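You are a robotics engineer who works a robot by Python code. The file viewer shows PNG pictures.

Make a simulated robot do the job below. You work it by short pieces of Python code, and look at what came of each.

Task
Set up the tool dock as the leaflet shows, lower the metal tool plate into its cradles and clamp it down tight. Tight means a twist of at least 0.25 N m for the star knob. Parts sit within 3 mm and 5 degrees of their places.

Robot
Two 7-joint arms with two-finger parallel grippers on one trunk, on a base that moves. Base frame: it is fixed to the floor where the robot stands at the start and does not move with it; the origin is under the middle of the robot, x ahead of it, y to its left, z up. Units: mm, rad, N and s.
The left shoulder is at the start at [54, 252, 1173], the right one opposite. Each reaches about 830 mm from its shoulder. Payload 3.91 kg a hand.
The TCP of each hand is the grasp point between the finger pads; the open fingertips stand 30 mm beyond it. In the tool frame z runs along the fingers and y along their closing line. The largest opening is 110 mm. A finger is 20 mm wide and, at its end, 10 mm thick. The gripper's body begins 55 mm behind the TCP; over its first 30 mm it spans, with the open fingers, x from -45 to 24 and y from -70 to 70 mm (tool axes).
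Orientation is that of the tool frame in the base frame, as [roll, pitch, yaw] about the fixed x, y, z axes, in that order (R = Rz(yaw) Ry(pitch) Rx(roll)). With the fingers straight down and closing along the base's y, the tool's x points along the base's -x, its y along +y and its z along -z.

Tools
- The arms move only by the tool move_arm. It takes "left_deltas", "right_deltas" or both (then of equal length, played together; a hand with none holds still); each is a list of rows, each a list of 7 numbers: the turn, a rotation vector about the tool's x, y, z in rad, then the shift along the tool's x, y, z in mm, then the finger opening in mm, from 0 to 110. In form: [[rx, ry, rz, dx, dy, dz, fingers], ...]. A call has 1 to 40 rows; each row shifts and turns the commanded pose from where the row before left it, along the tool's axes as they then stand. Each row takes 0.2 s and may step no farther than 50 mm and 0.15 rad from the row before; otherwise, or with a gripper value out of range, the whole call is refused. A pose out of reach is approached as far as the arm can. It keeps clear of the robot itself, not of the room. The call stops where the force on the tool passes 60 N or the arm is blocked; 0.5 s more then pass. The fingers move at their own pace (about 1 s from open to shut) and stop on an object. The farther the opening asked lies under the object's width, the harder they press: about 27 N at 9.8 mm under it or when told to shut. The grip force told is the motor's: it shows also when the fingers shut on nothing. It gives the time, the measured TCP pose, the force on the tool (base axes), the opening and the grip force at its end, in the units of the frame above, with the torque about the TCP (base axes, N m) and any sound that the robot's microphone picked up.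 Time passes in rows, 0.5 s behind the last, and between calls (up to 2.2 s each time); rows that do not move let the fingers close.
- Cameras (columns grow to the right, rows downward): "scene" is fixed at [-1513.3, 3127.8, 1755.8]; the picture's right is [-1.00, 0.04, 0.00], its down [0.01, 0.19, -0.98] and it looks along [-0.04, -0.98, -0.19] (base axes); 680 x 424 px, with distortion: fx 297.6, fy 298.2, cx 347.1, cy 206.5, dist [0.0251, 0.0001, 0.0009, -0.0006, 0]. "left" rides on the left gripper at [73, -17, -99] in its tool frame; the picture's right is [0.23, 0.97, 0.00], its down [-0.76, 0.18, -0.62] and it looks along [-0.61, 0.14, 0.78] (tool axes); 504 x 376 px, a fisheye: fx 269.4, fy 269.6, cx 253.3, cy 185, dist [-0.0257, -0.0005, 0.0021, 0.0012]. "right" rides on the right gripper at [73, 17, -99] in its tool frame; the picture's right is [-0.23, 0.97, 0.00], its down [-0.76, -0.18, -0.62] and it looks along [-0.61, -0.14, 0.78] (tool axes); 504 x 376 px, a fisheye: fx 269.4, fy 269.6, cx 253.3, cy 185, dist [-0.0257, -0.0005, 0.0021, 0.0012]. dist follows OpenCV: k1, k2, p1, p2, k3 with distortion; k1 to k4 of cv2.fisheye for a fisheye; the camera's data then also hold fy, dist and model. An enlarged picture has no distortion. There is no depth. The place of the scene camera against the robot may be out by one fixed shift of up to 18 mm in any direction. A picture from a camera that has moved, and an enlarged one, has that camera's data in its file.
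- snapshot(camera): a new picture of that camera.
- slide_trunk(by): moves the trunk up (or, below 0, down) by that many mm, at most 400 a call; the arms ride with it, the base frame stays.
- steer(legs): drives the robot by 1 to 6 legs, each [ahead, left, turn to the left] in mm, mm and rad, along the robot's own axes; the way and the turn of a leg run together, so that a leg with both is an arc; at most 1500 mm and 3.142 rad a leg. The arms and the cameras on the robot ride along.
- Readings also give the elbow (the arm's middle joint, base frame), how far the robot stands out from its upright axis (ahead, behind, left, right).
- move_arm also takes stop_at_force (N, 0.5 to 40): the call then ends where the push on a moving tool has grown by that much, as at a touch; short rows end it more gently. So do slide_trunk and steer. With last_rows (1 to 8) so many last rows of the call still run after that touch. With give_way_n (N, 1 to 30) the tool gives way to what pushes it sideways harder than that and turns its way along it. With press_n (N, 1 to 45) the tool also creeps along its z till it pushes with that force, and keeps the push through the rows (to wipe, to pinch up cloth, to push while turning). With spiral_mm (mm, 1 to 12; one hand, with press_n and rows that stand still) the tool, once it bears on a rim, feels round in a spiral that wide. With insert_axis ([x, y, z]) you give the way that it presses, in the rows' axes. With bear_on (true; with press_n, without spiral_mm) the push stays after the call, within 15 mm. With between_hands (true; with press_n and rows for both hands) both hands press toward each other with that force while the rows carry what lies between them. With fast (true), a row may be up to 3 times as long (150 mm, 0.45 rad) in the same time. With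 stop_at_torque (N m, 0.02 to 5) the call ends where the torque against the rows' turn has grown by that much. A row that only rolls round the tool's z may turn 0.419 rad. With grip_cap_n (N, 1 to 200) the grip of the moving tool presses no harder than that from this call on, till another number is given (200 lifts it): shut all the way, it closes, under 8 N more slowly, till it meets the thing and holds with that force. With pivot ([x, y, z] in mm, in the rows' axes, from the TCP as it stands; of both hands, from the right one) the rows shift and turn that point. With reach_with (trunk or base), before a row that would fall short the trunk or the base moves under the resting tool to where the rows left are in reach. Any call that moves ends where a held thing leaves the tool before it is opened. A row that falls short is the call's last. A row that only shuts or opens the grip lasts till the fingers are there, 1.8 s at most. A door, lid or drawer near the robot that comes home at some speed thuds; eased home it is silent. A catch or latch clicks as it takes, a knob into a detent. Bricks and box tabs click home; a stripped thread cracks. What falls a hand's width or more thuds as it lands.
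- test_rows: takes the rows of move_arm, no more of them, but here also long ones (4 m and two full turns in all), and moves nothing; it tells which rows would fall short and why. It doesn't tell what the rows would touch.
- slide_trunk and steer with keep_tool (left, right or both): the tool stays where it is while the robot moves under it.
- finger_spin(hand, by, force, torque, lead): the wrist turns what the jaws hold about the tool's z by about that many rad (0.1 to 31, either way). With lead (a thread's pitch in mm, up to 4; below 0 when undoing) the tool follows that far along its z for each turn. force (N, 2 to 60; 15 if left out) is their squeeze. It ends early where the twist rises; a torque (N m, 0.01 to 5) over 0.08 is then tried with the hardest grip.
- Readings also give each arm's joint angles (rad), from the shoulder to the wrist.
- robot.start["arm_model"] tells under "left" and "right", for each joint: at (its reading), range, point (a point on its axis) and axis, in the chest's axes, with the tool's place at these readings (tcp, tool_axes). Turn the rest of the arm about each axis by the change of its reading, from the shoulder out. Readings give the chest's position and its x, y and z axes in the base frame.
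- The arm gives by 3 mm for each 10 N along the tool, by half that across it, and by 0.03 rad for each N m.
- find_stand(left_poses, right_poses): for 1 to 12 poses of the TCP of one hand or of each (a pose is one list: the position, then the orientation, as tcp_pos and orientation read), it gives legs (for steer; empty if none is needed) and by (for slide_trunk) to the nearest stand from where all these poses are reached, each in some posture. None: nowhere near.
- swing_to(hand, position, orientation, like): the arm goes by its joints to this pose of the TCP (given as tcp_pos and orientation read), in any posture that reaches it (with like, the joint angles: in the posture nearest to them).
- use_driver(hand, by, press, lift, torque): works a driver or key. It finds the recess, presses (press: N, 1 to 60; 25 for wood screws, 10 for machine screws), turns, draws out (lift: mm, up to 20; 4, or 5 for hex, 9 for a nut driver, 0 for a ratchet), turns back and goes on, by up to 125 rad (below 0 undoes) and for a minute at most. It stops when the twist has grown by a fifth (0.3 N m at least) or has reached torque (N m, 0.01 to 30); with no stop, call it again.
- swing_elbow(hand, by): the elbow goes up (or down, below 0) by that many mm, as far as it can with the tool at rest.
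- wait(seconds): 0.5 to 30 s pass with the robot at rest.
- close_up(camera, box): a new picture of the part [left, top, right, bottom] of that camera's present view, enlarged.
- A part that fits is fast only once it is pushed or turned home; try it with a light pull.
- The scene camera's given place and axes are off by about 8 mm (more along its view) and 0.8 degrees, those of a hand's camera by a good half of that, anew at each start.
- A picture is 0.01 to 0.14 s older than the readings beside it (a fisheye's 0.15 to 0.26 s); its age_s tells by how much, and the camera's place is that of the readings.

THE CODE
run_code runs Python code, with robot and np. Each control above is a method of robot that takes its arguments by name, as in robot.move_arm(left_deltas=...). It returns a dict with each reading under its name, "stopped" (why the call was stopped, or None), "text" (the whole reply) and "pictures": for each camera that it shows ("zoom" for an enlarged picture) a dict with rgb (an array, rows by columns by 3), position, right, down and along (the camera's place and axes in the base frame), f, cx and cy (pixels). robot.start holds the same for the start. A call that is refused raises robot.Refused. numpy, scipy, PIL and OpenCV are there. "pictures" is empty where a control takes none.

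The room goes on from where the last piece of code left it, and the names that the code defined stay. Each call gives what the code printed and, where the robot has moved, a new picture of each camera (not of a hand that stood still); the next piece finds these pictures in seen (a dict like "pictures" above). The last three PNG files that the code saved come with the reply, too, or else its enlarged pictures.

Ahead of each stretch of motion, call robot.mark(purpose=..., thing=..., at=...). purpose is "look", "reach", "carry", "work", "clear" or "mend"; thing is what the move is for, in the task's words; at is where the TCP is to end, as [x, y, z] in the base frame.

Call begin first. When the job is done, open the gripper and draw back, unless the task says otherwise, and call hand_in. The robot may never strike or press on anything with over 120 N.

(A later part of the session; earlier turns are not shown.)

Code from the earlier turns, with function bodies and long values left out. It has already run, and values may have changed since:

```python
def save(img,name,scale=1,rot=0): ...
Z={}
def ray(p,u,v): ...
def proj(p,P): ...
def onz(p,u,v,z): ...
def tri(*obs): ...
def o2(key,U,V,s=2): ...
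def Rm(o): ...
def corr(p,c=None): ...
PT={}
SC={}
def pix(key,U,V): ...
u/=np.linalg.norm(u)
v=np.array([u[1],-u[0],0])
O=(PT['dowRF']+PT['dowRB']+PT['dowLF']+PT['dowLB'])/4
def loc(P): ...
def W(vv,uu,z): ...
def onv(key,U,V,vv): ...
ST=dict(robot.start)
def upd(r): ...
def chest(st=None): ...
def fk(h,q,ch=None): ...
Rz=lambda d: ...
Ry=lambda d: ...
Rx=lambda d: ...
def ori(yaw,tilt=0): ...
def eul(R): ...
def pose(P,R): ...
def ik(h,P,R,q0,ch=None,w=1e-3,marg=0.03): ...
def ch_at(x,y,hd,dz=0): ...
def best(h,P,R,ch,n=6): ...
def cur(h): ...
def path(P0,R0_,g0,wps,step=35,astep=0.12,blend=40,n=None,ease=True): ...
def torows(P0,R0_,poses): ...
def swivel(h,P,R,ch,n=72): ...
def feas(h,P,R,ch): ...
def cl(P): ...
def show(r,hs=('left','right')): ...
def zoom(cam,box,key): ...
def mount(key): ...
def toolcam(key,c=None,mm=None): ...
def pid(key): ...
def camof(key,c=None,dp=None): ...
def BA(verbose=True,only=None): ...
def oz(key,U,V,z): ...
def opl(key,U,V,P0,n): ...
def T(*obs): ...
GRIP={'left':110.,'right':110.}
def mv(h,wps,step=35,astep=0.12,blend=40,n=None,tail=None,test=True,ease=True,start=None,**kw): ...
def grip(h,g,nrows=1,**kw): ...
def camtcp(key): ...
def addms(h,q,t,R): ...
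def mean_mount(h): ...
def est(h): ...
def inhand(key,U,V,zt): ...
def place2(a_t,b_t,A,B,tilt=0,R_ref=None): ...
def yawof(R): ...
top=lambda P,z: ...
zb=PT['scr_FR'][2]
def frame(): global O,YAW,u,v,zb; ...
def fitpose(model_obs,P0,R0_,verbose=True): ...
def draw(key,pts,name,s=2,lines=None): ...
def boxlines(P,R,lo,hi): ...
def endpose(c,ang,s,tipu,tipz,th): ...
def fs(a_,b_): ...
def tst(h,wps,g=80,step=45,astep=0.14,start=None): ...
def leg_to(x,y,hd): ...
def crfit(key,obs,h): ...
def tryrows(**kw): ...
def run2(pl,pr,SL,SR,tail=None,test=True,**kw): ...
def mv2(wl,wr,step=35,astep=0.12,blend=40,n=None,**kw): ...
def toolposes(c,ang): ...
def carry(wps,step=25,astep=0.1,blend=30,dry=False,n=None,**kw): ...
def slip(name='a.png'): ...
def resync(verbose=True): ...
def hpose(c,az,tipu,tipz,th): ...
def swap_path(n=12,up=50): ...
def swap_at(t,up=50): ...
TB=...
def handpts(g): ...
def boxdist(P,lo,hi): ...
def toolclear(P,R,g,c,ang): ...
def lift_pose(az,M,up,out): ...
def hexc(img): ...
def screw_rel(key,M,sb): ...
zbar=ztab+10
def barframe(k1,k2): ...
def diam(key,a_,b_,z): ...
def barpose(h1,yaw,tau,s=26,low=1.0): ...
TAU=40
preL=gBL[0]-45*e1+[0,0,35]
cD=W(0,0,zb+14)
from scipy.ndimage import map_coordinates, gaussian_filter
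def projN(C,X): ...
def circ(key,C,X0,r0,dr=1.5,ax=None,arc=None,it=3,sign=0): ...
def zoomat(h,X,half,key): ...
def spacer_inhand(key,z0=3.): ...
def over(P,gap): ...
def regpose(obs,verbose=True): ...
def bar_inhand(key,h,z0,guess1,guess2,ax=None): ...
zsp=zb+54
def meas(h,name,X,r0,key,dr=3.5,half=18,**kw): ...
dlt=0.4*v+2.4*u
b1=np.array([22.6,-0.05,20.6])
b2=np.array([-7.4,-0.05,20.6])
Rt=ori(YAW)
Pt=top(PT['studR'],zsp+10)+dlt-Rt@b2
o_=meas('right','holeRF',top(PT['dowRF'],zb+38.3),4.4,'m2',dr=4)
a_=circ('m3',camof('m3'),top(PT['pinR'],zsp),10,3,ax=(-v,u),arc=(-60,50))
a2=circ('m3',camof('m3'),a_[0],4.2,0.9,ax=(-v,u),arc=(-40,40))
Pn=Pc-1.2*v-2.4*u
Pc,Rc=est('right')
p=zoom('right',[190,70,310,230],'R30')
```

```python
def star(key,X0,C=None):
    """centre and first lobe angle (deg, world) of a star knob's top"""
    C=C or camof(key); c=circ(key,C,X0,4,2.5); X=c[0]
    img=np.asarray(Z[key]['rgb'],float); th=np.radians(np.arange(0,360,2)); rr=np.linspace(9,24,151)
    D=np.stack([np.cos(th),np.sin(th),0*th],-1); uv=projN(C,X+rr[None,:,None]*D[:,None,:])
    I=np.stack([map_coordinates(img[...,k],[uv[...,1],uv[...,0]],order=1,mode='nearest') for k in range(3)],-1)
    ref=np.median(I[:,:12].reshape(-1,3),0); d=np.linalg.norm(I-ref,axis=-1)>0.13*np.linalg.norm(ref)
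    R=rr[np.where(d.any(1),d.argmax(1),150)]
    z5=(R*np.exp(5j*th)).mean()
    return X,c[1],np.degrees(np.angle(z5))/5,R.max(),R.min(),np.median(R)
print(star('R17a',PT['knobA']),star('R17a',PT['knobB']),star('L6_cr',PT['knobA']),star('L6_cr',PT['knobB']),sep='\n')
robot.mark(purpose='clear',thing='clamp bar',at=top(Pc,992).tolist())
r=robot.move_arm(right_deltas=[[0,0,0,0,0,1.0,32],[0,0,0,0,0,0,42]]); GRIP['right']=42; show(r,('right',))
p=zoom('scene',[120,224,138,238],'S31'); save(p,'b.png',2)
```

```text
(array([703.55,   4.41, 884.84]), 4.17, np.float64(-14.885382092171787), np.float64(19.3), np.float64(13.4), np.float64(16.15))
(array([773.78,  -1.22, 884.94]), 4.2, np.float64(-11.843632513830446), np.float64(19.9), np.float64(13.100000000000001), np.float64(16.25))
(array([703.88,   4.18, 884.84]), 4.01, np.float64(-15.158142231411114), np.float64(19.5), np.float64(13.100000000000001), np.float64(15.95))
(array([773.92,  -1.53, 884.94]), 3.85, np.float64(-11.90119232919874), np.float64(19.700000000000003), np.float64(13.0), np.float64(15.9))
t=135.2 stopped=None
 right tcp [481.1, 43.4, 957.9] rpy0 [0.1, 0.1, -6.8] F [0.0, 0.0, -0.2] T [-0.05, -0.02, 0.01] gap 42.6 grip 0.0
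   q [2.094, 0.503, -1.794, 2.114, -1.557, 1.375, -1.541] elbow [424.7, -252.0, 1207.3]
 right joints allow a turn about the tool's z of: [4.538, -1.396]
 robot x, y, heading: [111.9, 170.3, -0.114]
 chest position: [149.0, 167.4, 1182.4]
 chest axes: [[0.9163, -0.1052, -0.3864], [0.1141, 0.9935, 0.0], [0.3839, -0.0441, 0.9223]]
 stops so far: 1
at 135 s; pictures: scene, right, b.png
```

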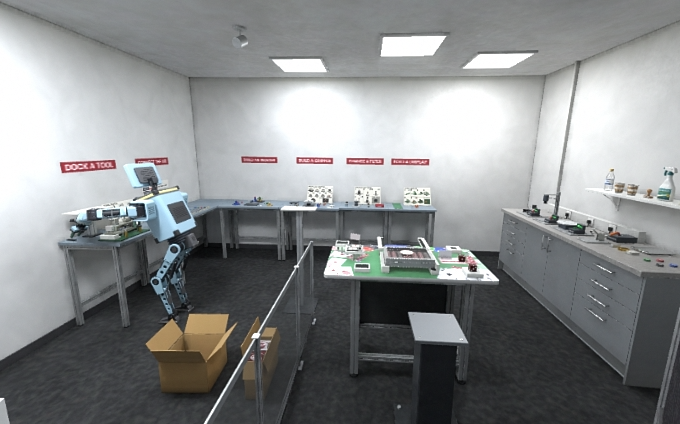

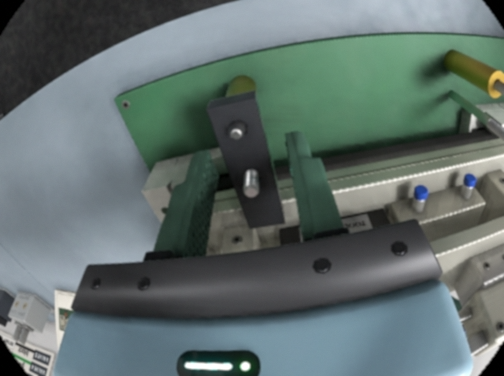

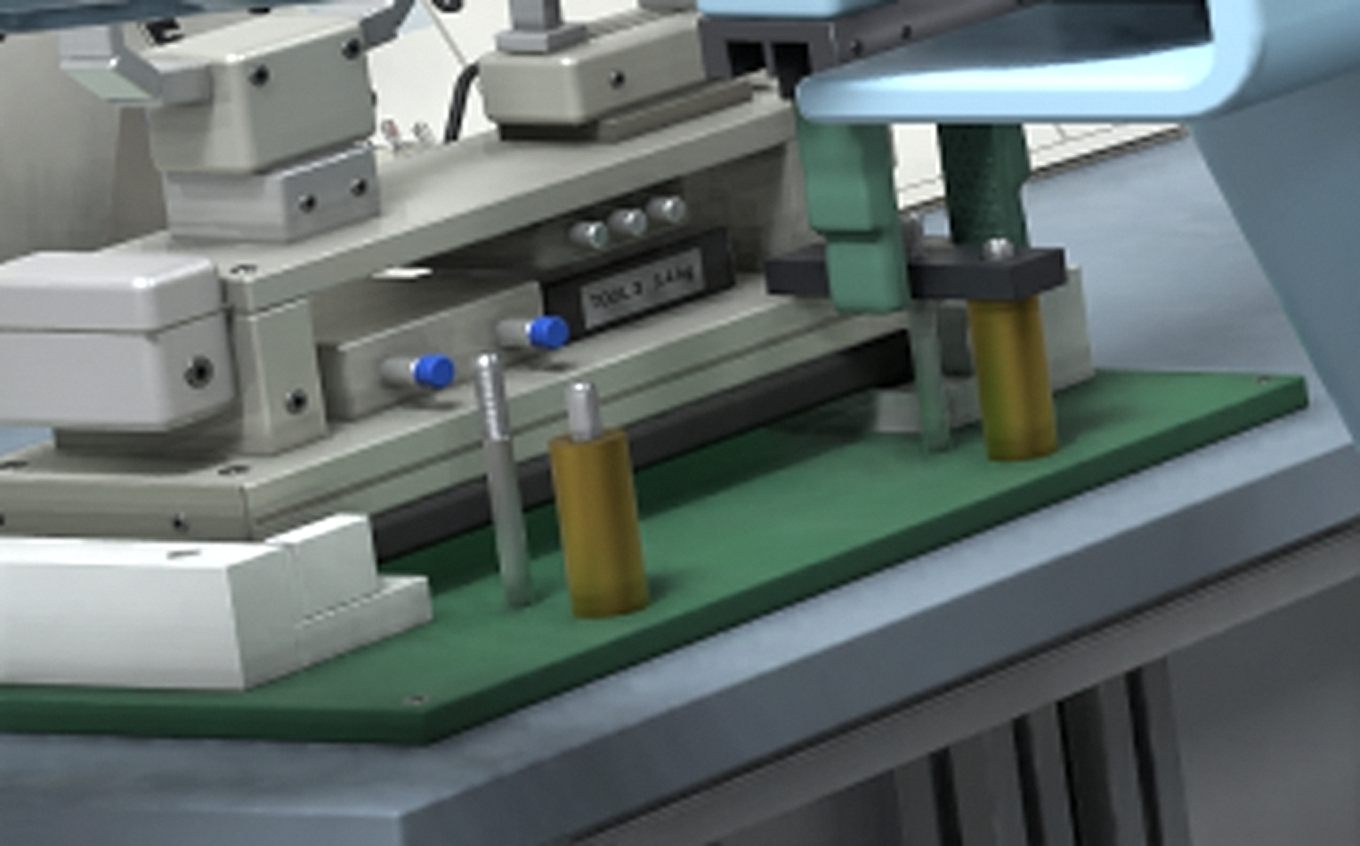

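```python
ENV={'shelf':([196,-150,236.5],[360,210,247.5]),'post':([255,15,0],[305,66,237]),'foot':([230,-10,-10],[330,91,0.5]),'crR':([-68,-179,0],[68,-105,39]),'crL':([-68,105,0],[68,179,39]),
'pinsR':([-125,-100,0],[-38,-76,82]),'pinsL':([-122,77,0],[-77,99,82]),'leaf':([200,-640,-10],[400,-178,240])}
def locN(X): d=np.atleast_2d(X)-O; return np.stack([d@v,d@u,d[:,2]],-1)
def clear(P,R,g,skip=()):
    X=P+handpts(g)@R.T; L=locN(X); out={k:boxdist(L,*b_) for k,b_ in ENV.items() if k not in skip}
    for zz,rad,nm in((-190,45,'w'),(-130,42,'r')):
        Lw=locN(P+zz*R[:,2])
        for k in('shelf','post'): out[nm+k]=boxdist(Lw,*ENV[k])-rad
    out['tool']=toolclear(P,R,g,cD,180)[0]
    k=min(out,key=out.get); return '%s%d'%(k,out[k])
kA=PT['knobA']; yA=-69.; RA=ori(yA)
gK=kA+1.45*Rz(-15)[:,0]*(1 if abs(((yA+90+15)%72))<1 else -1)*0
Pc,Rc=est('right')
wp=[(top(Pc,994),Rc,42),(W(-95,-200,1000),ori(-20),50),(W(-10,-262,1000),ori(-45),55),(W(125,-225,985),RA,56),(top(kA,965),RA,56),(top(kA,940),RA,56)]
ps=path(Pc,Rc,42,wp,34,0.12,35); print(len(ps),[clear(*p_) for p_ in ps])
```

```text
19 ['pinsR8', 'pinsR8', 'pinsR13', 'pinsR22', 'tool46', 'tool38', 'tool37', 'tool45', 'tool58', 'tool61', 'tool45', 'tool48', 'leaf32', 'leaf15', 'leaf13', 'rshelf21', 'rshelf19', 'tool12', 'tool11']
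at 135 s; pictures: none, as the robot has not moved
```

```python
robot.mark(purpose='reach',thing='star knob',at=top(kA,902).tolist())
r=mv('right',wp,step=34,blend=35,tail=[56])
upd(r)
SL=est('left'); print(loc(SL[0])-loc(preL))
h1,e1,e2=barframe('barL_h1','barL_h2')
p=zoomat('left',h1+20*e1,70,'L32'); save(p,'a.png',2)
C=camof('L32')
A1=circ('L32',C,top(PT['barL_h1'],zbar),4.5,4); A2=circ('L32',C,top(PT['barL_h2'],zbar),4.5,4); print(A1,A2,PT['barL_h1'],np.linalg.norm(A1[0]-A2[0]))
p=zoomat('left',(PT['st_FL']+PT['st_BL'])/2,70,'L32s'); save(p,'b.png',2)
```

```text
t=139.5 stopped=None
 right tcp [704.1, 5.7, 938.9] rpy0 [-0.0, 0.0, -68.9] F [1.0, 0.0, 0.2] T [-0.02, 0.01, -0.01] gap 55.9 grip 0.1
   q [2.011, 0.255, -1.801, 1.131, -1.44, 1.388, -1.194] elbow [459.8, -179.9, 1180.3]
 right joints allow a turn about the tool's z of: [4.189, -1.745]
 robot x, y, heading: [111.9, 170.4, -0.112]
 chest position: [150.0, 167.4, 1182.6]
 chest axes: [[0.9155, -0.1052, -0.3882], [0.1141, 0.9935, -0.0001], [0.3857, -0.0442, 0.9216]]
 stops so far: 1
[-2.77  0.07  1.2 ]
(array([903.09, 280.24, 870.24]), 4.67, 0.06, 72) (array([932.11, 271.73, 870.24]), 4.63, 0.05, 72) [904.23 281.26 870.58] 30.23670140492211
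at 140 s; pictures: scene, right, a.png, b.png
```

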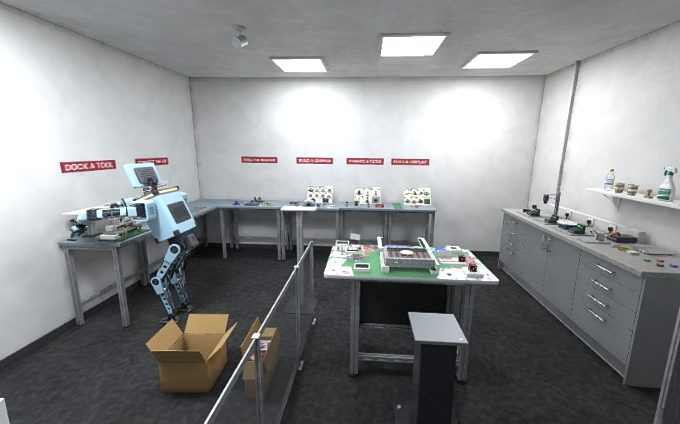

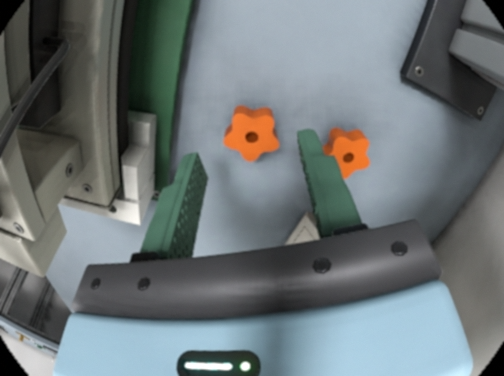

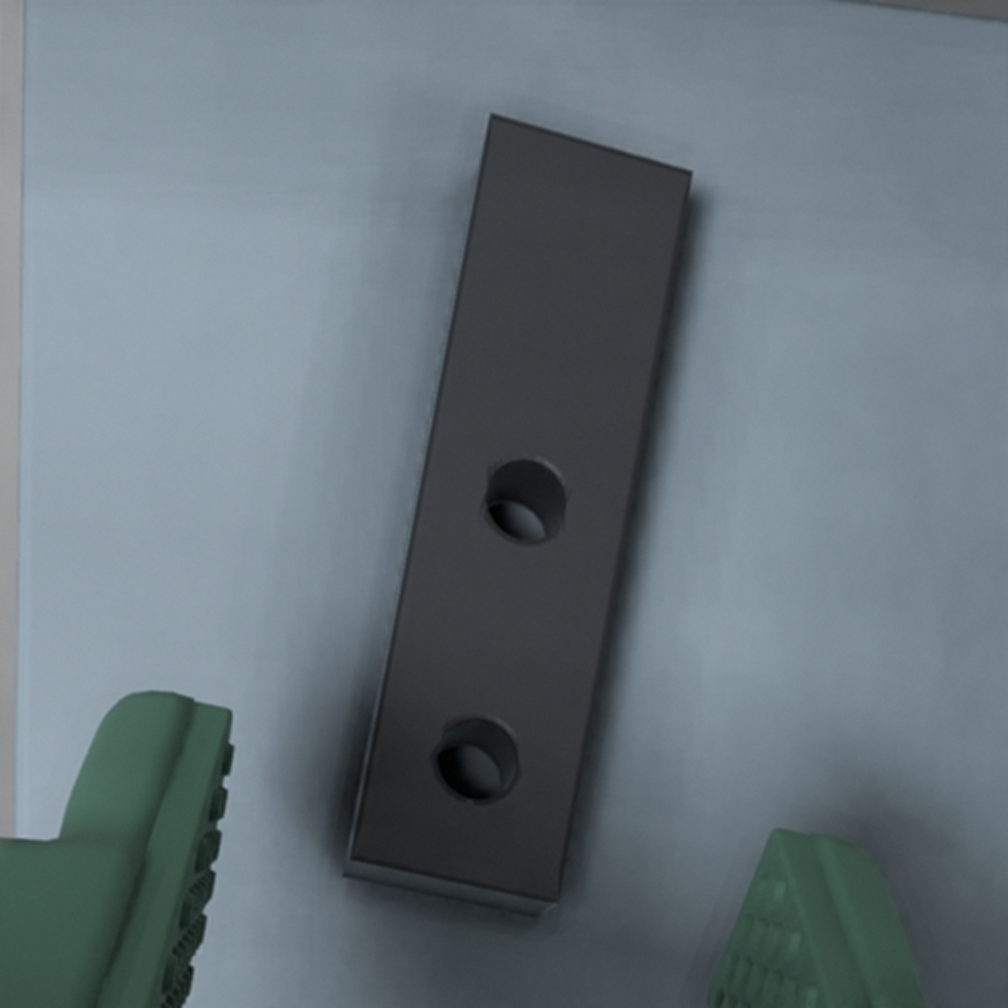

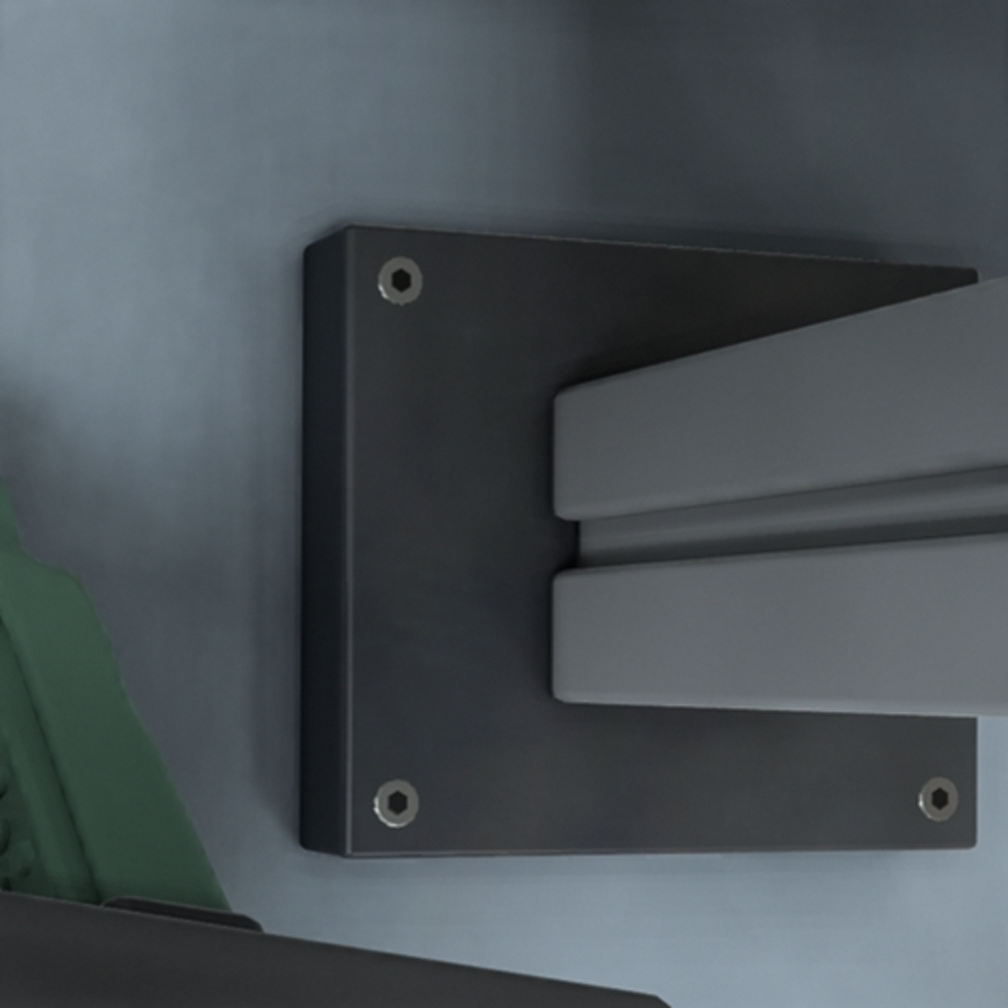

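```python
cs=[oz('L32',*uv,zbar) for uv in[(350,858),(558,901),(692,171),(491,114)]]
print([round(float(np.linalg.norm(cs[i]-cs[(i+1)%4])),2) for i in range(4)],'ref len',np.linalg.norm(inhand('R30',250,281,20.6)-inhand('R30',506,992,20.6)))
s1,s2=oz('L32s',398,803,PT['st_FL'][2]),oz('L32s',401,280,PT['st_BL'][2]); print(loc(s1)-loc(PT['st_FL']),loc(s2)-loc(PT['st_BL']),np.linalg.norm(s1-s2),np.linalg.norm(PT['st_FL']-PT['st_BL']))
e=(cs[2]+cs[3]-cs[0]-cs[1]); e/=np.linalg.norm(e); yL=np.degrees(np.arctan2(e[1],e[0])); print(yL)
def armclear(h,P,R,q0):
    q,e_,er=ik(h,P,R,np.array(q0)); _,_,pts,axs=fk(h,q); E,Wc=pts[3],pts[5]; d=(E-Wc)/np.linalg.norm(E-Wc)
    out={}
    for k in('shelf','post'):
        out['w'+k]=boxdist(locN(Wc),*ENV[k])-45
        out['f'+k]=min(boxdist(locN(Wc+d*t),*ENV[k])-58 for t in(85,120,160,200,240))
    ft=min(min(boxdist(((Wc+d*t-cD)@Rz(YAW+180))[None],*b_) for b_ in TB)-rad for t,rad in((0,45),(85,58),(130,58),(180,58),(240,50),(308,48)))
    return {k:int(x) for k,x in out.items()},int(ft),q.round(2),round(e_,1)
g=barpose(top(A1[0],zbar),yL,TAU,s=30)
for P_ in(SL[0],g[0]+[0,0,15],g[0]): print(armclear('left',P_,g[1],ST['left_joint angles']),clear(P_,g[1],40))
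```

```text
[24.14, 86.52, 24.0, 86.56] ref len 84.96292071363564
[-0.5  -1.99  0.  ] [-0.55 -1.84  0.  ] 82.65164966333283 82.70037242450941
-16.406790826027592
({'wshelf': 18, 'fshelf': 75, 'wpost': 147, 'fpost': 211}, 95, array([ 1.95,  0.49, -1.88,  1.16, -1.94,  0.69,  0.77]), np.float64(0.0)) wshelf18
({'wshelf': 11, 'fshelf': 36, 'wpost': 116, 'fpost': 166}, 83, array([ 1.82,  0.28, -1.74,  0.71, -1.78,  0.67,  0.42]), np.float64(0.0)) wshelf11
({'wshelf': 26, 'fshelf': 41, 'wpost': 116, 'fpost': 165}, 78, array([ 1.81,  0.26, -1.77,  0.67, -1.75,  0.63,  0.4 ]), np.float64(0.0)) wshelf26
at 140 s; pictures: none, as the robot has not moved
```

```python
g=barpose(top(A1[0],zbar),yL,TAU,s=29,low=0.8)
wp=[(g[0]-28*e+[0,0,9],g[1],44),(g[0]+[0,0,4],g[1],38),(g[0],g[1],36)]
ps=path(*SL,48,wp,12,0.12,8); print([clear(*p_) for p_ in ps])
robot.mark(purpose='reach',thing='clamp bar',at=g[0].tolist())
r=mv('left',wp,step=12,blend=8,stop_at_force=6)
SL=est('left'); print(loc(SL[0])-loc(g[0]))
r=grip('left',0)
p=zoom('left',[205,40,325,200],'L33'); save(p,'a.png',2)
```

```text
['wshelf18', 'wshelf19', 'wshelf21', 'wshelf23', 'wshelf23', 'wshelf22', 'wshelf23', 'wshelf26']
t=143.5 stopped=stopped in row 8 (left hand): the force on the tool changed by as much as was asked; the commanded pose now lies on the row's line, as far along as the tool got
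 left tcp [912.6, 278.7, 890.0] rpy0 [-0.0, 39.9, 163.6] F [-0.8, -0.3, 0.5] T [-0.03, 0.05, -0.02] gap 36.3 grip 0.2
   q [1.812, 0.262, -1.785, 0.67, -1.726, 0.625, 0.396] elbow [523.6, 436.9, 1116.1]
 left joints allow a turn about the tool's z of: [3.316, -2.618]
 robot x, y, heading: [111.9, 170.3, -0.114]
 chest position: [150.0, 167.3, 1182.6]
 chest axes: [[0.9155, -0.1052, -0.3883], [0.1141, 0.9935, 0.0], [0.3857, -0.0444, 0.9215]]
 stops so far: 1
 stopped in row 8 (left hand): the force on the tool changed by as much as was asked; the commanded pose now lies on the row's line, as far along as the tool got
[ 0.56  0.42 -0.68]
t=144.1 stopped=None
 left tcp [912.5, 278.6, 890.0] rpy0 [-0.0, 39.9, 163.6] F [0.3, -0.3, -0.2] T [0.04, 0.03, 0.0] gap 23.4 grip 27.2
   q [1.812, 0.262, -1.785, 0.672, -1.726, 0.625, 0.398] elbow [523.6, 436.9, 1116.1]
 left joints allow a turn about the tool's z of: [3.316, -2.618]
 robot x, y, heading: [111.9, 170.3, -0.114]
 chest position: [150.0, 167.3, 1182.6]
 chest axes: [[0.9155, -0.1051, -0.3883], [0.1141, 0.9935, 0.0], [0.3857, -0.0443, 0.9215]]
 stops so far: 1
at 144 s; pictures: scene, left, a.png
```

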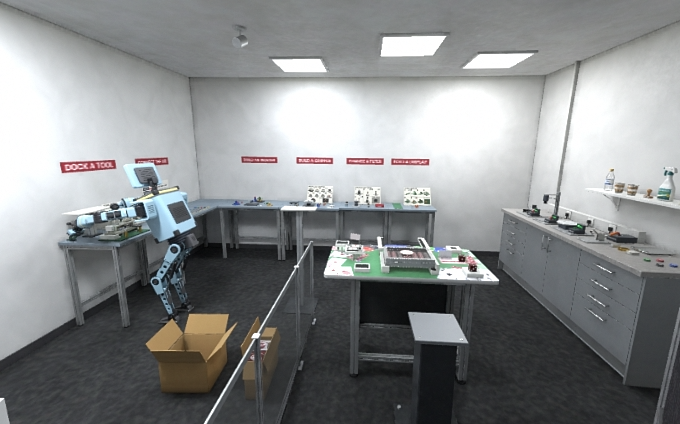

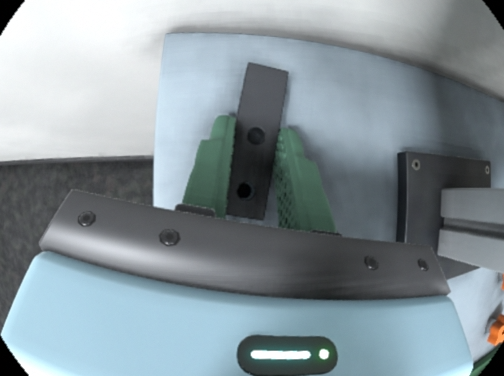

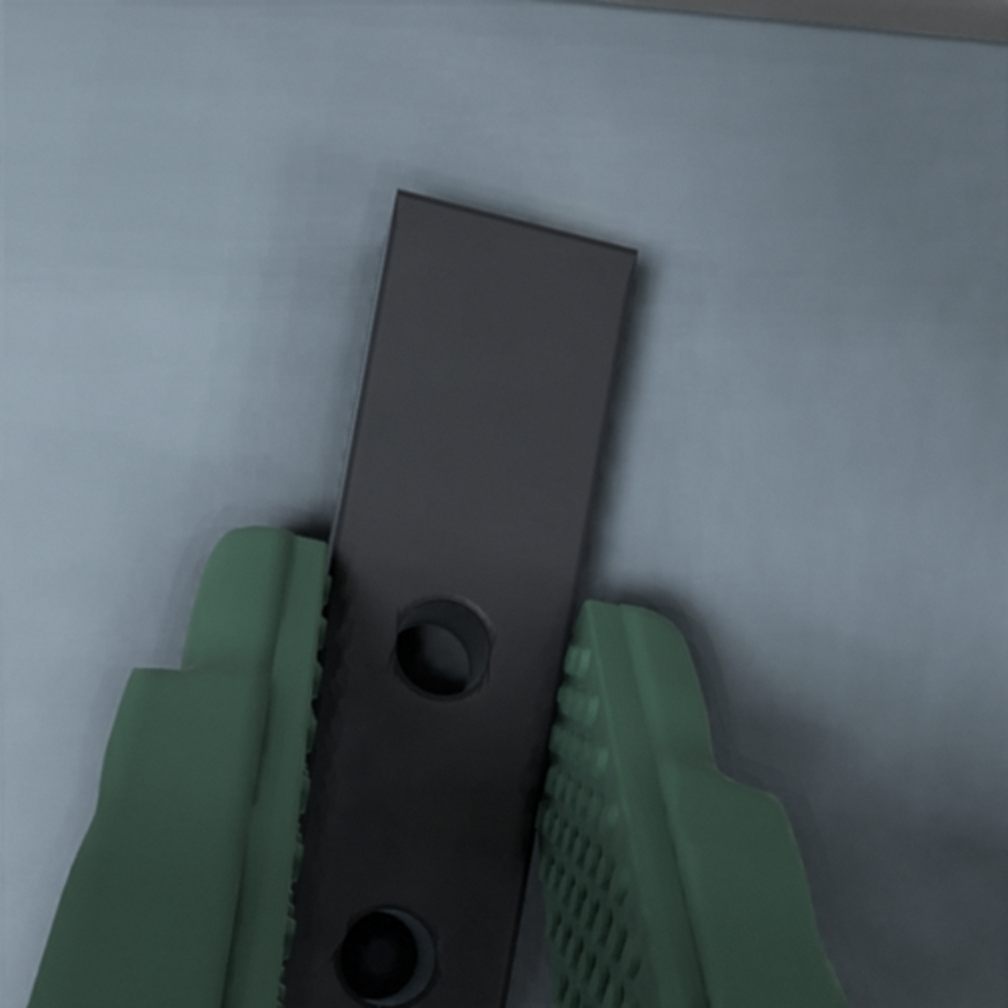

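```python
p=zoom('left',[195,50,315,225],'L33b'); save(p,'a.png',2)
SL=est('left'); C=camof('L33b')
B1=circ('L33b',C,top(A1[0],zbar),4.5,3); B2=circ('L33b',C,top(A2[0],zbar),4.5,3); print(B1,B2,np.linalg.norm(B1[0]-B2[0]))
n1,n2=oz('L33',398,189,zbar),oz('L33',638,251,zbar); print(np.linalg.norm(n1-n2),np.linalg.norm((n1+n2)/2-B1[0]))
eb=(n1+n2)/2-B1[0]; eb/=np.linalg.norm(eb); print(np.degrees(np.arctan2(eb[1],eb[0])),yawof(SL[1])+180-360)
Rb=Rz(np.degrees(np.arctan2(eb[1],eb[0])))
BH_p=SL[1].T@(B2[0]-SL[0]); BH_R=SL[1].T@Rb; print(BH_p)
def handfor(h2,yaw,pitch=0):
    R=Rz(yaw)@Ry(pitch)@BH_R.T; return np.array(h2)-R@BH_p,R
zseat=zb+55.5+10
tgt=top(PT['studL'],zseat)
yb=np.degrees(np.arctan2(eb[1],eb[0]))
wpB=[handfor(B2[0]-8*eb+[0,0,12],yb),handfor(W(230,212,895),yb),handfor(W(120,228,985),YAW-4),handfor(W(-10,215,1010),YAW+12,8),handfor(W(-85,160,995),YAW+10,6),handfor(tgt+[0,0,36]-7*v+18*u,YAW),handfor(tgt+[0,0,35]-5*v,YAW)]
ps=path(*SL,0,[(*w,0) for w in wpB],26,0.12,25); print(len(ps),[clear(*p_) for p_ in ps])
barpts=np.array([[x,y,z] for x in(-43,0,20,43) for y in(-12,12) for z in(0,-10)],float)
def barclear(P,R):
    X=P+R@BH_p+barpts@(R@BH_R).T; L=locN(X); Xt=(X-cD)@Rz(YAW+180)
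    return int(min([boxdist(L,*b_) for b_ in ENV.values()]+[boxdist(Xt,*b_) for b_ in TB]))
print([barclear(p_[0],p_[1]) for p_ in ps])
q=ST['left_joint angles']; out=[]
for p_ in ps: a_,ft,q,e_=armclear('left',p_[0],p_[1],q); out.append((min(a_.values()),ft,float(q[3])))
print(out)
ps2=ps+[(*handfor(tgt+[0,0,20],YAW),0),(*handfor(tgt,YAW),0)]
print(robot.test_rows(left_deltas=torows(*SL,ps2))['text'])
```

```text
(array([903.92, 281.84, 870.24]), 4.11, 0.08, 72) (array([932.42, 272.06, 870.24]), 4.63, 0.04, 72) 30.132203314186324
23.909139008263775 71.91806037241494
-17.488571118848554 -376.4612602046908
[ 3.42 -0.08 27.56]
24 ['wshelf22', 'wshelf18', 'wshelf28', 'shelf43', 'shelf39', 'shelf29', 'shelf25', 'shelf29', 'shelf40', 'tool47', 'tool46', 'tool41', 'tool34', 'tool29', 'tool27', 'tool30', 'tool35', 'tool32', 'tool32', 'tool43', 'pinsL35', 'pinsL13', 'pinsL8', 'pinsL8']
[86, 87, 89, 94, 99, 105, 93, 78, 68, 68, 73, 67, 57, 53, 48, 45, 40, 29, 18, 6, 9, 8, 7, 7]
[(22, 84, 0.73), (17, 89, 0.9), (28, 92, 1.1), (44, 93, 1.26), (63, 83, 1.4), (80, 80, 1.53), (96, 72, 1.64), (114, 68, 1.74), (133, 70, 1.84), (153, 76, 1.92), (175, 83, 2.01), (195, 87, 2.09), (216, 92, 2.16), (237, 101, 2.23), (258, 113, 2.3), (278, 125, 2.36), (299, 136, 2.42), (311, 147, 2.48), (305, 146, 2.48), (301, 140, 2.48), (293, 134, 2.48), (282, 128, 2.48), (277, 124, 2.48), (276, 123, 2.48)]
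left hand would fall short: row 19, 20, 21 (row 19: joint 4 at its end (1 is at the shoulder); short by 10.0 mm and 0.0 rad; another posture of the arm reaches the last pose; with reach_with the robot looks for a place from which the rows are in reach)
at 144 s; pictures: scene, a.png
```

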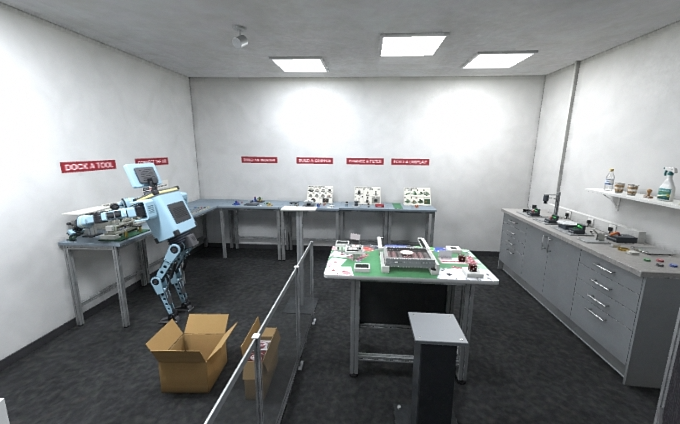

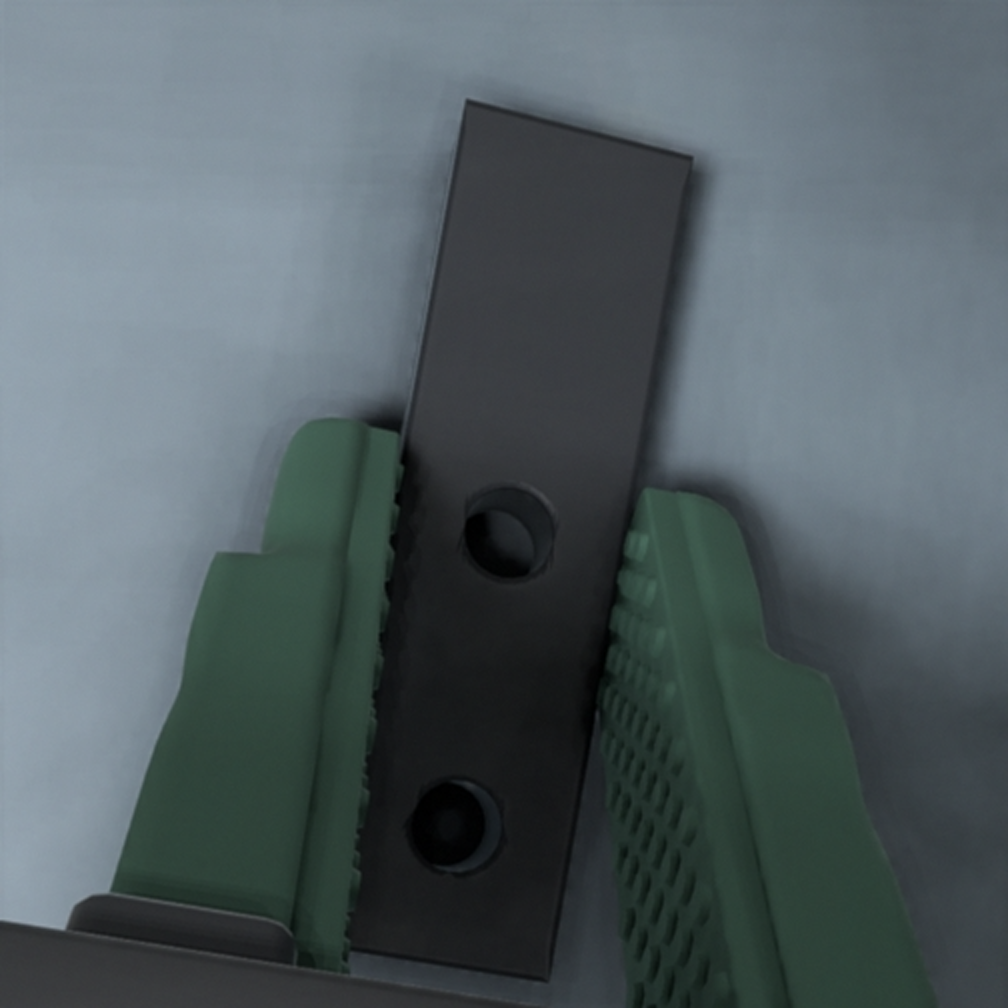

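```python
m1=(oz('L33b',351,951,zbar)+oz('L33b',550,981,zbar))/2; m2=(oz('L33b',466,99,zbar)+oz('L33b',693,157,zbar))/2
eb=(m2-m1); print(np.linalg.norm(eb),(B2[0]-m1)@eb/np.linalg.norm(eb),np.cross(eb/np.linalg.norm(eb),B2[0]-m1)[2]); eb/=np.linalg.norm(eb); yb=np.degrees(np.arctan2(eb[1],eb[0])); print(yb)
BH_R=SL[1].T@Rz(yb)
wpB=[handfor(B2[0]-8*eb+[0,0,12],yb),handfor(W(230,212,895),yb),handfor(W(120,228,985),YAW),handfor(W(0,215,1020),YAW+16,12),handfor(W(-76,152,1012),YAW+20,12),handfor(tgt+[0,0,48]-9*v+12*u,YAW+6,4),handfor(tgt+[0,0,34]-4*v,YAW)]
ps=path(*SL,0,[(*w,0) for w in wpB],26,0.12,25); print(len(ps),[clear(*p_) for p_ in ps]); print([barclear(p_[0],p_[1]) for p_ in ps])
ps2=ps+[(*handfor(tgt+[0,0,20],YAW),0),(*handfor(tgt,YAW),0)]
print(robot.test_rows(left_deltas=torows(*SL,ps2))['text'])
```

```text
85.79366606435913 44.026517910058544 0.8791124820570655
-15.185179974519048
24 ['wshelf22', 'wshelf18', 'wshelf28', 'shelf43', 'shelf38', 'shelf28', 'shelf26', 'shelf30', 'shelf42', 'tool46', 'tool43', 'tool37', 'tool30', 'tool26', 'tool28', 'tool31', 'tool35', 'tool30', 'tool34', 'tool41', 'pinsL35', 'pinsL21', 'pinsL11', 'pinsL7']
[87, 88, 90, 96, 101, 107, 91, 75, 67, 67, 73, 62, 53, 49, 48, 44, 34, 22, 11, 5, 4, 8, 6, 6]
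left hand would fall short: row 22, 23 (row 22: joint 4 at its end (1 is at the shoulder); short by 11.0 mm and 0.07 rad; another posture of the arm reaches the last pose; with reach_with the robot looks for a place from which the rows are in reach)
at 144 s; pictures: scene
```

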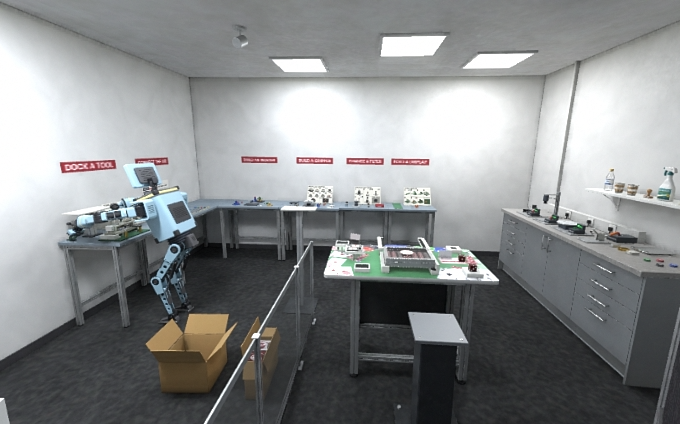

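```python
import inspect
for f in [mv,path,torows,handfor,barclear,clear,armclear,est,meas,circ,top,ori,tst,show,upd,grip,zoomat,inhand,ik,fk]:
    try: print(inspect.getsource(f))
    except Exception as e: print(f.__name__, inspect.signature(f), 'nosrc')
print(wpB)
print(BH_p,BH_R,B2,eb,yb,tgt)
```

```text
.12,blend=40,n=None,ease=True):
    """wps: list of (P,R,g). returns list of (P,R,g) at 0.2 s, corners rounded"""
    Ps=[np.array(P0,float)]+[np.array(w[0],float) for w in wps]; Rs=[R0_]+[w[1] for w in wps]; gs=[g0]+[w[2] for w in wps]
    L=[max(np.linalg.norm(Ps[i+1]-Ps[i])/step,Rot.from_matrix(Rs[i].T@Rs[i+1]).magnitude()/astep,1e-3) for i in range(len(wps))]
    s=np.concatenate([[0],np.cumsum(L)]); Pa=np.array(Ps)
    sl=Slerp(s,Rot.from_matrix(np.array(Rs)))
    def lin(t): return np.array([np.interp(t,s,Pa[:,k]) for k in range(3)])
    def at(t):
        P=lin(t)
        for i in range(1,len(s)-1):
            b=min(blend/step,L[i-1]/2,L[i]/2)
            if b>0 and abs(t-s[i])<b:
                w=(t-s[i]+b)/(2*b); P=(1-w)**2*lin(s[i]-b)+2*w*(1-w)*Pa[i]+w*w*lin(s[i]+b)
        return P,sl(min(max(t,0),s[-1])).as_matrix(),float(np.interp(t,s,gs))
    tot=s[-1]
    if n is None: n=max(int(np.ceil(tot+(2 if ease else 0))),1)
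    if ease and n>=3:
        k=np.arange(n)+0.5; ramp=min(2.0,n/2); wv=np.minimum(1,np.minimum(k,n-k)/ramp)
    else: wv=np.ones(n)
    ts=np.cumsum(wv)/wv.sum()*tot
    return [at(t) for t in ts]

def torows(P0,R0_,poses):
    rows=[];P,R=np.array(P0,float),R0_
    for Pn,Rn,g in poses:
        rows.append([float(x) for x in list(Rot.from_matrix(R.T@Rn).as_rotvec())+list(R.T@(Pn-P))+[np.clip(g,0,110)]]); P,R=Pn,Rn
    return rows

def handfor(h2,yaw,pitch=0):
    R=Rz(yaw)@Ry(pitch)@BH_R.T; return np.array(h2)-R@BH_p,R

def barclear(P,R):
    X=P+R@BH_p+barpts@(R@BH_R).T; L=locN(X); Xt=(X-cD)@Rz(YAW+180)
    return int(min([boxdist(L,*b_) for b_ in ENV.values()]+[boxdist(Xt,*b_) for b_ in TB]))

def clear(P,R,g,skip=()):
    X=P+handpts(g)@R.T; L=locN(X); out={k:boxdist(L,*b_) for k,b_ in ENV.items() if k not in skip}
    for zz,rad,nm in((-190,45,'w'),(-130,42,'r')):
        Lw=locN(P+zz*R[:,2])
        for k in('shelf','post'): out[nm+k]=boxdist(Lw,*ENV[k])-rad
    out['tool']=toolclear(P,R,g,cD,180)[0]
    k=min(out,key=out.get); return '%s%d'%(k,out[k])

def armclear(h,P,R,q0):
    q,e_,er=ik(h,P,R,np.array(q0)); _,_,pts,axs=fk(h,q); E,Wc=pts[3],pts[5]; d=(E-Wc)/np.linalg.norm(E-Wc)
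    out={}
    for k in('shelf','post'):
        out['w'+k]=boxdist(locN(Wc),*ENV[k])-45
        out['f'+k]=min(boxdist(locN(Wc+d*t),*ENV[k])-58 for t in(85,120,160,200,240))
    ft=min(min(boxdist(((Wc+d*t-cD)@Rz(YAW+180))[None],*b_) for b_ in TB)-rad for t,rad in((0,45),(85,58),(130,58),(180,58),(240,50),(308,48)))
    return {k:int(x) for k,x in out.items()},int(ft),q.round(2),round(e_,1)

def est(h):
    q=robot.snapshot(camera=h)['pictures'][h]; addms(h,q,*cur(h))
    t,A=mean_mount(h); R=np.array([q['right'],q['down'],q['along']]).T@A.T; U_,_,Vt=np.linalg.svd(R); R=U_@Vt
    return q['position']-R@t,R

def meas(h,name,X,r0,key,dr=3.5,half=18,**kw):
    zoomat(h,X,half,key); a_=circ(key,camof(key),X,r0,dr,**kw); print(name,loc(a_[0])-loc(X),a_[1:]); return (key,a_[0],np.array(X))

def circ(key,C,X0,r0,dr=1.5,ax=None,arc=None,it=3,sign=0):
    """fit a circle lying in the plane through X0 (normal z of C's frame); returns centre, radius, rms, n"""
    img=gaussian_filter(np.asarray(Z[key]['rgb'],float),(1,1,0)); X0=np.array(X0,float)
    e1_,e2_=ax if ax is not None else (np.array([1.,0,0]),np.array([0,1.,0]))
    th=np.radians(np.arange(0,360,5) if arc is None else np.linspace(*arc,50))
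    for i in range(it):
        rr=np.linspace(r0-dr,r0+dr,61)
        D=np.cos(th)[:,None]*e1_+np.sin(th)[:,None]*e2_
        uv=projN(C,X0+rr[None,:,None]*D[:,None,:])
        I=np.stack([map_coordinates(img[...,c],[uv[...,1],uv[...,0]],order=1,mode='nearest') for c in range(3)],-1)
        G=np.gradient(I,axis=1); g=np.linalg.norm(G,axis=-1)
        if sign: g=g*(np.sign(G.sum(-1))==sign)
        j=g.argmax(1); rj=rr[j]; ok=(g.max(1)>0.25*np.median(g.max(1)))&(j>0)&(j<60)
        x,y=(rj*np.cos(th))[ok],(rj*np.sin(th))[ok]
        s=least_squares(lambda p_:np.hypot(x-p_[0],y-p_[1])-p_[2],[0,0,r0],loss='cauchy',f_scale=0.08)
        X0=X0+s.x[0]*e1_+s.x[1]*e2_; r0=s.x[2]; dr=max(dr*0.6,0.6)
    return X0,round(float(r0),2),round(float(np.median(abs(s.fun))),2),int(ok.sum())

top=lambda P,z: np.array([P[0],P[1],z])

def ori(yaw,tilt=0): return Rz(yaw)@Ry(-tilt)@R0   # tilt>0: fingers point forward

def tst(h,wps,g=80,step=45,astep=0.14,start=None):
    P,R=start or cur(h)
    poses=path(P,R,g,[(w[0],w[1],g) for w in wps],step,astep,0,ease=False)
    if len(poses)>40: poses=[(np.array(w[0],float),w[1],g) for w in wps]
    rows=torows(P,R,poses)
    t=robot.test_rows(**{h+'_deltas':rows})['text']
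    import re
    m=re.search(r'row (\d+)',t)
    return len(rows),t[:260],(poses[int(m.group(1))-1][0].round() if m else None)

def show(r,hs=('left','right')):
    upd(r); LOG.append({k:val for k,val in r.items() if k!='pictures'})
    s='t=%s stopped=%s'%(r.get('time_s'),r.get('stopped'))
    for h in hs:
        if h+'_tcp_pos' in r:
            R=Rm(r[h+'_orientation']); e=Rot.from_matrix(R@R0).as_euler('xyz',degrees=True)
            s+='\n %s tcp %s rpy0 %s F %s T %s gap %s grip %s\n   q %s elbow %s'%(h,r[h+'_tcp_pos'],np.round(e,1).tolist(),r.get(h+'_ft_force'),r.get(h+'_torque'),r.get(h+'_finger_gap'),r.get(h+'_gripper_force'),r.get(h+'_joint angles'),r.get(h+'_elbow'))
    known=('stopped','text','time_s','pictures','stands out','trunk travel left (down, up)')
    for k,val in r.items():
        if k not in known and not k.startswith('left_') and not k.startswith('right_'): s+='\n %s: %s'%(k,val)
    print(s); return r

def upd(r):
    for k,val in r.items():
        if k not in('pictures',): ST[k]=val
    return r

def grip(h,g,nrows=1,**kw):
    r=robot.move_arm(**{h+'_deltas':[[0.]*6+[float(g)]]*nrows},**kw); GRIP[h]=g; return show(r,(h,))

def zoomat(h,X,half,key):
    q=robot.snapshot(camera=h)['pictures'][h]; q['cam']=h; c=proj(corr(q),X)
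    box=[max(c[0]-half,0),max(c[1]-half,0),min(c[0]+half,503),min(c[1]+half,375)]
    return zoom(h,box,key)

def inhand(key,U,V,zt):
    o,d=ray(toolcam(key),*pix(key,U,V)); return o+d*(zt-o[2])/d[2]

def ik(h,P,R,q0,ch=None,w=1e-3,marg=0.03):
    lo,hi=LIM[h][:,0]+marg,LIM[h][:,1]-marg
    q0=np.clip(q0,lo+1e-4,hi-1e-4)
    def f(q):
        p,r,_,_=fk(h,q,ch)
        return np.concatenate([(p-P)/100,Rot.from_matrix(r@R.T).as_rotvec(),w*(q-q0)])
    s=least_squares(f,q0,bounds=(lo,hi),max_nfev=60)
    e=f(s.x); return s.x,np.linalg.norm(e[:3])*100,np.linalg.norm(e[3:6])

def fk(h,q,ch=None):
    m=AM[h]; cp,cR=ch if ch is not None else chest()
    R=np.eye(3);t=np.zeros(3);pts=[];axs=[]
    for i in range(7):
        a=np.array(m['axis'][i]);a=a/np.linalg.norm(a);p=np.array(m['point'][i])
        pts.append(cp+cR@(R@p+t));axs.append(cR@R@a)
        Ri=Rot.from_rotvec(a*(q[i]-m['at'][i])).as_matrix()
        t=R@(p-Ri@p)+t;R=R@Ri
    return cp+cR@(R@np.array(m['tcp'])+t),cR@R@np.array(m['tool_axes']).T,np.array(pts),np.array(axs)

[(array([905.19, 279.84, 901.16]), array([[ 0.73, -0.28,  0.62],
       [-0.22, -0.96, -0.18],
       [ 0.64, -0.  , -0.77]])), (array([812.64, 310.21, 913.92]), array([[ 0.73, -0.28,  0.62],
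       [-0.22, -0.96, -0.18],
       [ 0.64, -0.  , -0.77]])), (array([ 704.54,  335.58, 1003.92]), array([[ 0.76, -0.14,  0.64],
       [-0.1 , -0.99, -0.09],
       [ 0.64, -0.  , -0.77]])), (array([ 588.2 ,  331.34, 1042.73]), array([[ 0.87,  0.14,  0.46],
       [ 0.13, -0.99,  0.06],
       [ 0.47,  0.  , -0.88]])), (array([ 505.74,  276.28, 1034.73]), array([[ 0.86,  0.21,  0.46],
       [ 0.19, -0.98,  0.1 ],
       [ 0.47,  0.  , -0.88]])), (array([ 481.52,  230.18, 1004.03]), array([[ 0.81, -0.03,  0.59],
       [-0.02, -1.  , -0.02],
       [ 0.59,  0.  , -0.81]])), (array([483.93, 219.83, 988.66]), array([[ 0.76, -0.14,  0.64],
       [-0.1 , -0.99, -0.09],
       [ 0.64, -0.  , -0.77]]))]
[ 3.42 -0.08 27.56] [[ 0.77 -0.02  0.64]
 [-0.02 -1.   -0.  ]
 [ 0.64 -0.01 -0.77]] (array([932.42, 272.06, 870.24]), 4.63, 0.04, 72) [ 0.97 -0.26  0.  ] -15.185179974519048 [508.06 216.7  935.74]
at 144 s; pictures: none, as the robot has not moved
```

```python
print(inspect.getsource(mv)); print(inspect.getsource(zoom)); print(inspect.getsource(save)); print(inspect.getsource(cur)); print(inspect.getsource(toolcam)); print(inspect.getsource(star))
print(ENV,TB)
for c in('left','right','scene'):
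    p=robot.snapshot(camera=c)['pictures'][c]; save(p,'s_'+c,2)
print({k:v for k,v in ST.items() if k!='text'})
```

```text
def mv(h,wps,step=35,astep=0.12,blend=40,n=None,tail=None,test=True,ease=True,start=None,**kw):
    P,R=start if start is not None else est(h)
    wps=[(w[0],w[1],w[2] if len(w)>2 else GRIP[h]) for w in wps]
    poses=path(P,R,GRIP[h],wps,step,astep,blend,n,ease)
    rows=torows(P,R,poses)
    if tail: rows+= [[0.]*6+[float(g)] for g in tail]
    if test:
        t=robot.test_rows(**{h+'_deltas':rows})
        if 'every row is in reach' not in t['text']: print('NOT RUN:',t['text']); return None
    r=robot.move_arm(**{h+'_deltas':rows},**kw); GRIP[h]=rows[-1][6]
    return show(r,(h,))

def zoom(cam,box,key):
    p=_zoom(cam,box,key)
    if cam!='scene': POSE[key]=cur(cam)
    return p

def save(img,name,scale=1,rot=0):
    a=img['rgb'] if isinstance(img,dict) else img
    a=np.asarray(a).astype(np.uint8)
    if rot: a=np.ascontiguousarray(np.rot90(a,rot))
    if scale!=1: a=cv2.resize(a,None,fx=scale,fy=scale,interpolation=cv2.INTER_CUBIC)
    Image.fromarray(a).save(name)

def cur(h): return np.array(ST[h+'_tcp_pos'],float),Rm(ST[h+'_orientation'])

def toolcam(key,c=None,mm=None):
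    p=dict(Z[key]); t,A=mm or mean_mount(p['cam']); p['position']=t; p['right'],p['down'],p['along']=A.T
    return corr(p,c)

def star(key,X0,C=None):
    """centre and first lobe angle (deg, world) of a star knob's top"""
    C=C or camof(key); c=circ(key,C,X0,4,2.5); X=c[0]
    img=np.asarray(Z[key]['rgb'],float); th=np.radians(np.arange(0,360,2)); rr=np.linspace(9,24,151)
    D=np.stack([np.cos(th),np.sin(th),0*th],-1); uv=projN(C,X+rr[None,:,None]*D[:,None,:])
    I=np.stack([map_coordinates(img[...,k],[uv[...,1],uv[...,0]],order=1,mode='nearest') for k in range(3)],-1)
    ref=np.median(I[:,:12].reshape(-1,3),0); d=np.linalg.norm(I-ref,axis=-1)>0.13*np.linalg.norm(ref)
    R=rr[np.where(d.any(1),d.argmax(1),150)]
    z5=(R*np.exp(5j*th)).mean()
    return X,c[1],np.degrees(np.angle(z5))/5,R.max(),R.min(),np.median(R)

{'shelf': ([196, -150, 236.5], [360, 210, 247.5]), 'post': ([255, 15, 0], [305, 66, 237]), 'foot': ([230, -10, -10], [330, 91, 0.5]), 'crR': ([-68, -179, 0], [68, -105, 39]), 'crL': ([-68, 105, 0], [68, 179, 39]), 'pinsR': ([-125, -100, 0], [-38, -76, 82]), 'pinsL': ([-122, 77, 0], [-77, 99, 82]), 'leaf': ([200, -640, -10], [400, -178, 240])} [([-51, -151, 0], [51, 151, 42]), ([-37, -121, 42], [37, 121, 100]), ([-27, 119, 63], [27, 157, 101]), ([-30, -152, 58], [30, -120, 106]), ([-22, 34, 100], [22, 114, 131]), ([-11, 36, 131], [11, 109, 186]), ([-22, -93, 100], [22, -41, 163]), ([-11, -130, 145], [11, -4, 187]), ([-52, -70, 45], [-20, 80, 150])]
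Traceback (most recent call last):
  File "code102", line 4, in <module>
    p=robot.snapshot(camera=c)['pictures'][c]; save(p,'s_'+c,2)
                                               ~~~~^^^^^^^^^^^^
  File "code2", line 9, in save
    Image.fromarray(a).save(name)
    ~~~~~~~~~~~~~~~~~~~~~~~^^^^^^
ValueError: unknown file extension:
at 144 s; pictures: none, as the robot has not moved
```

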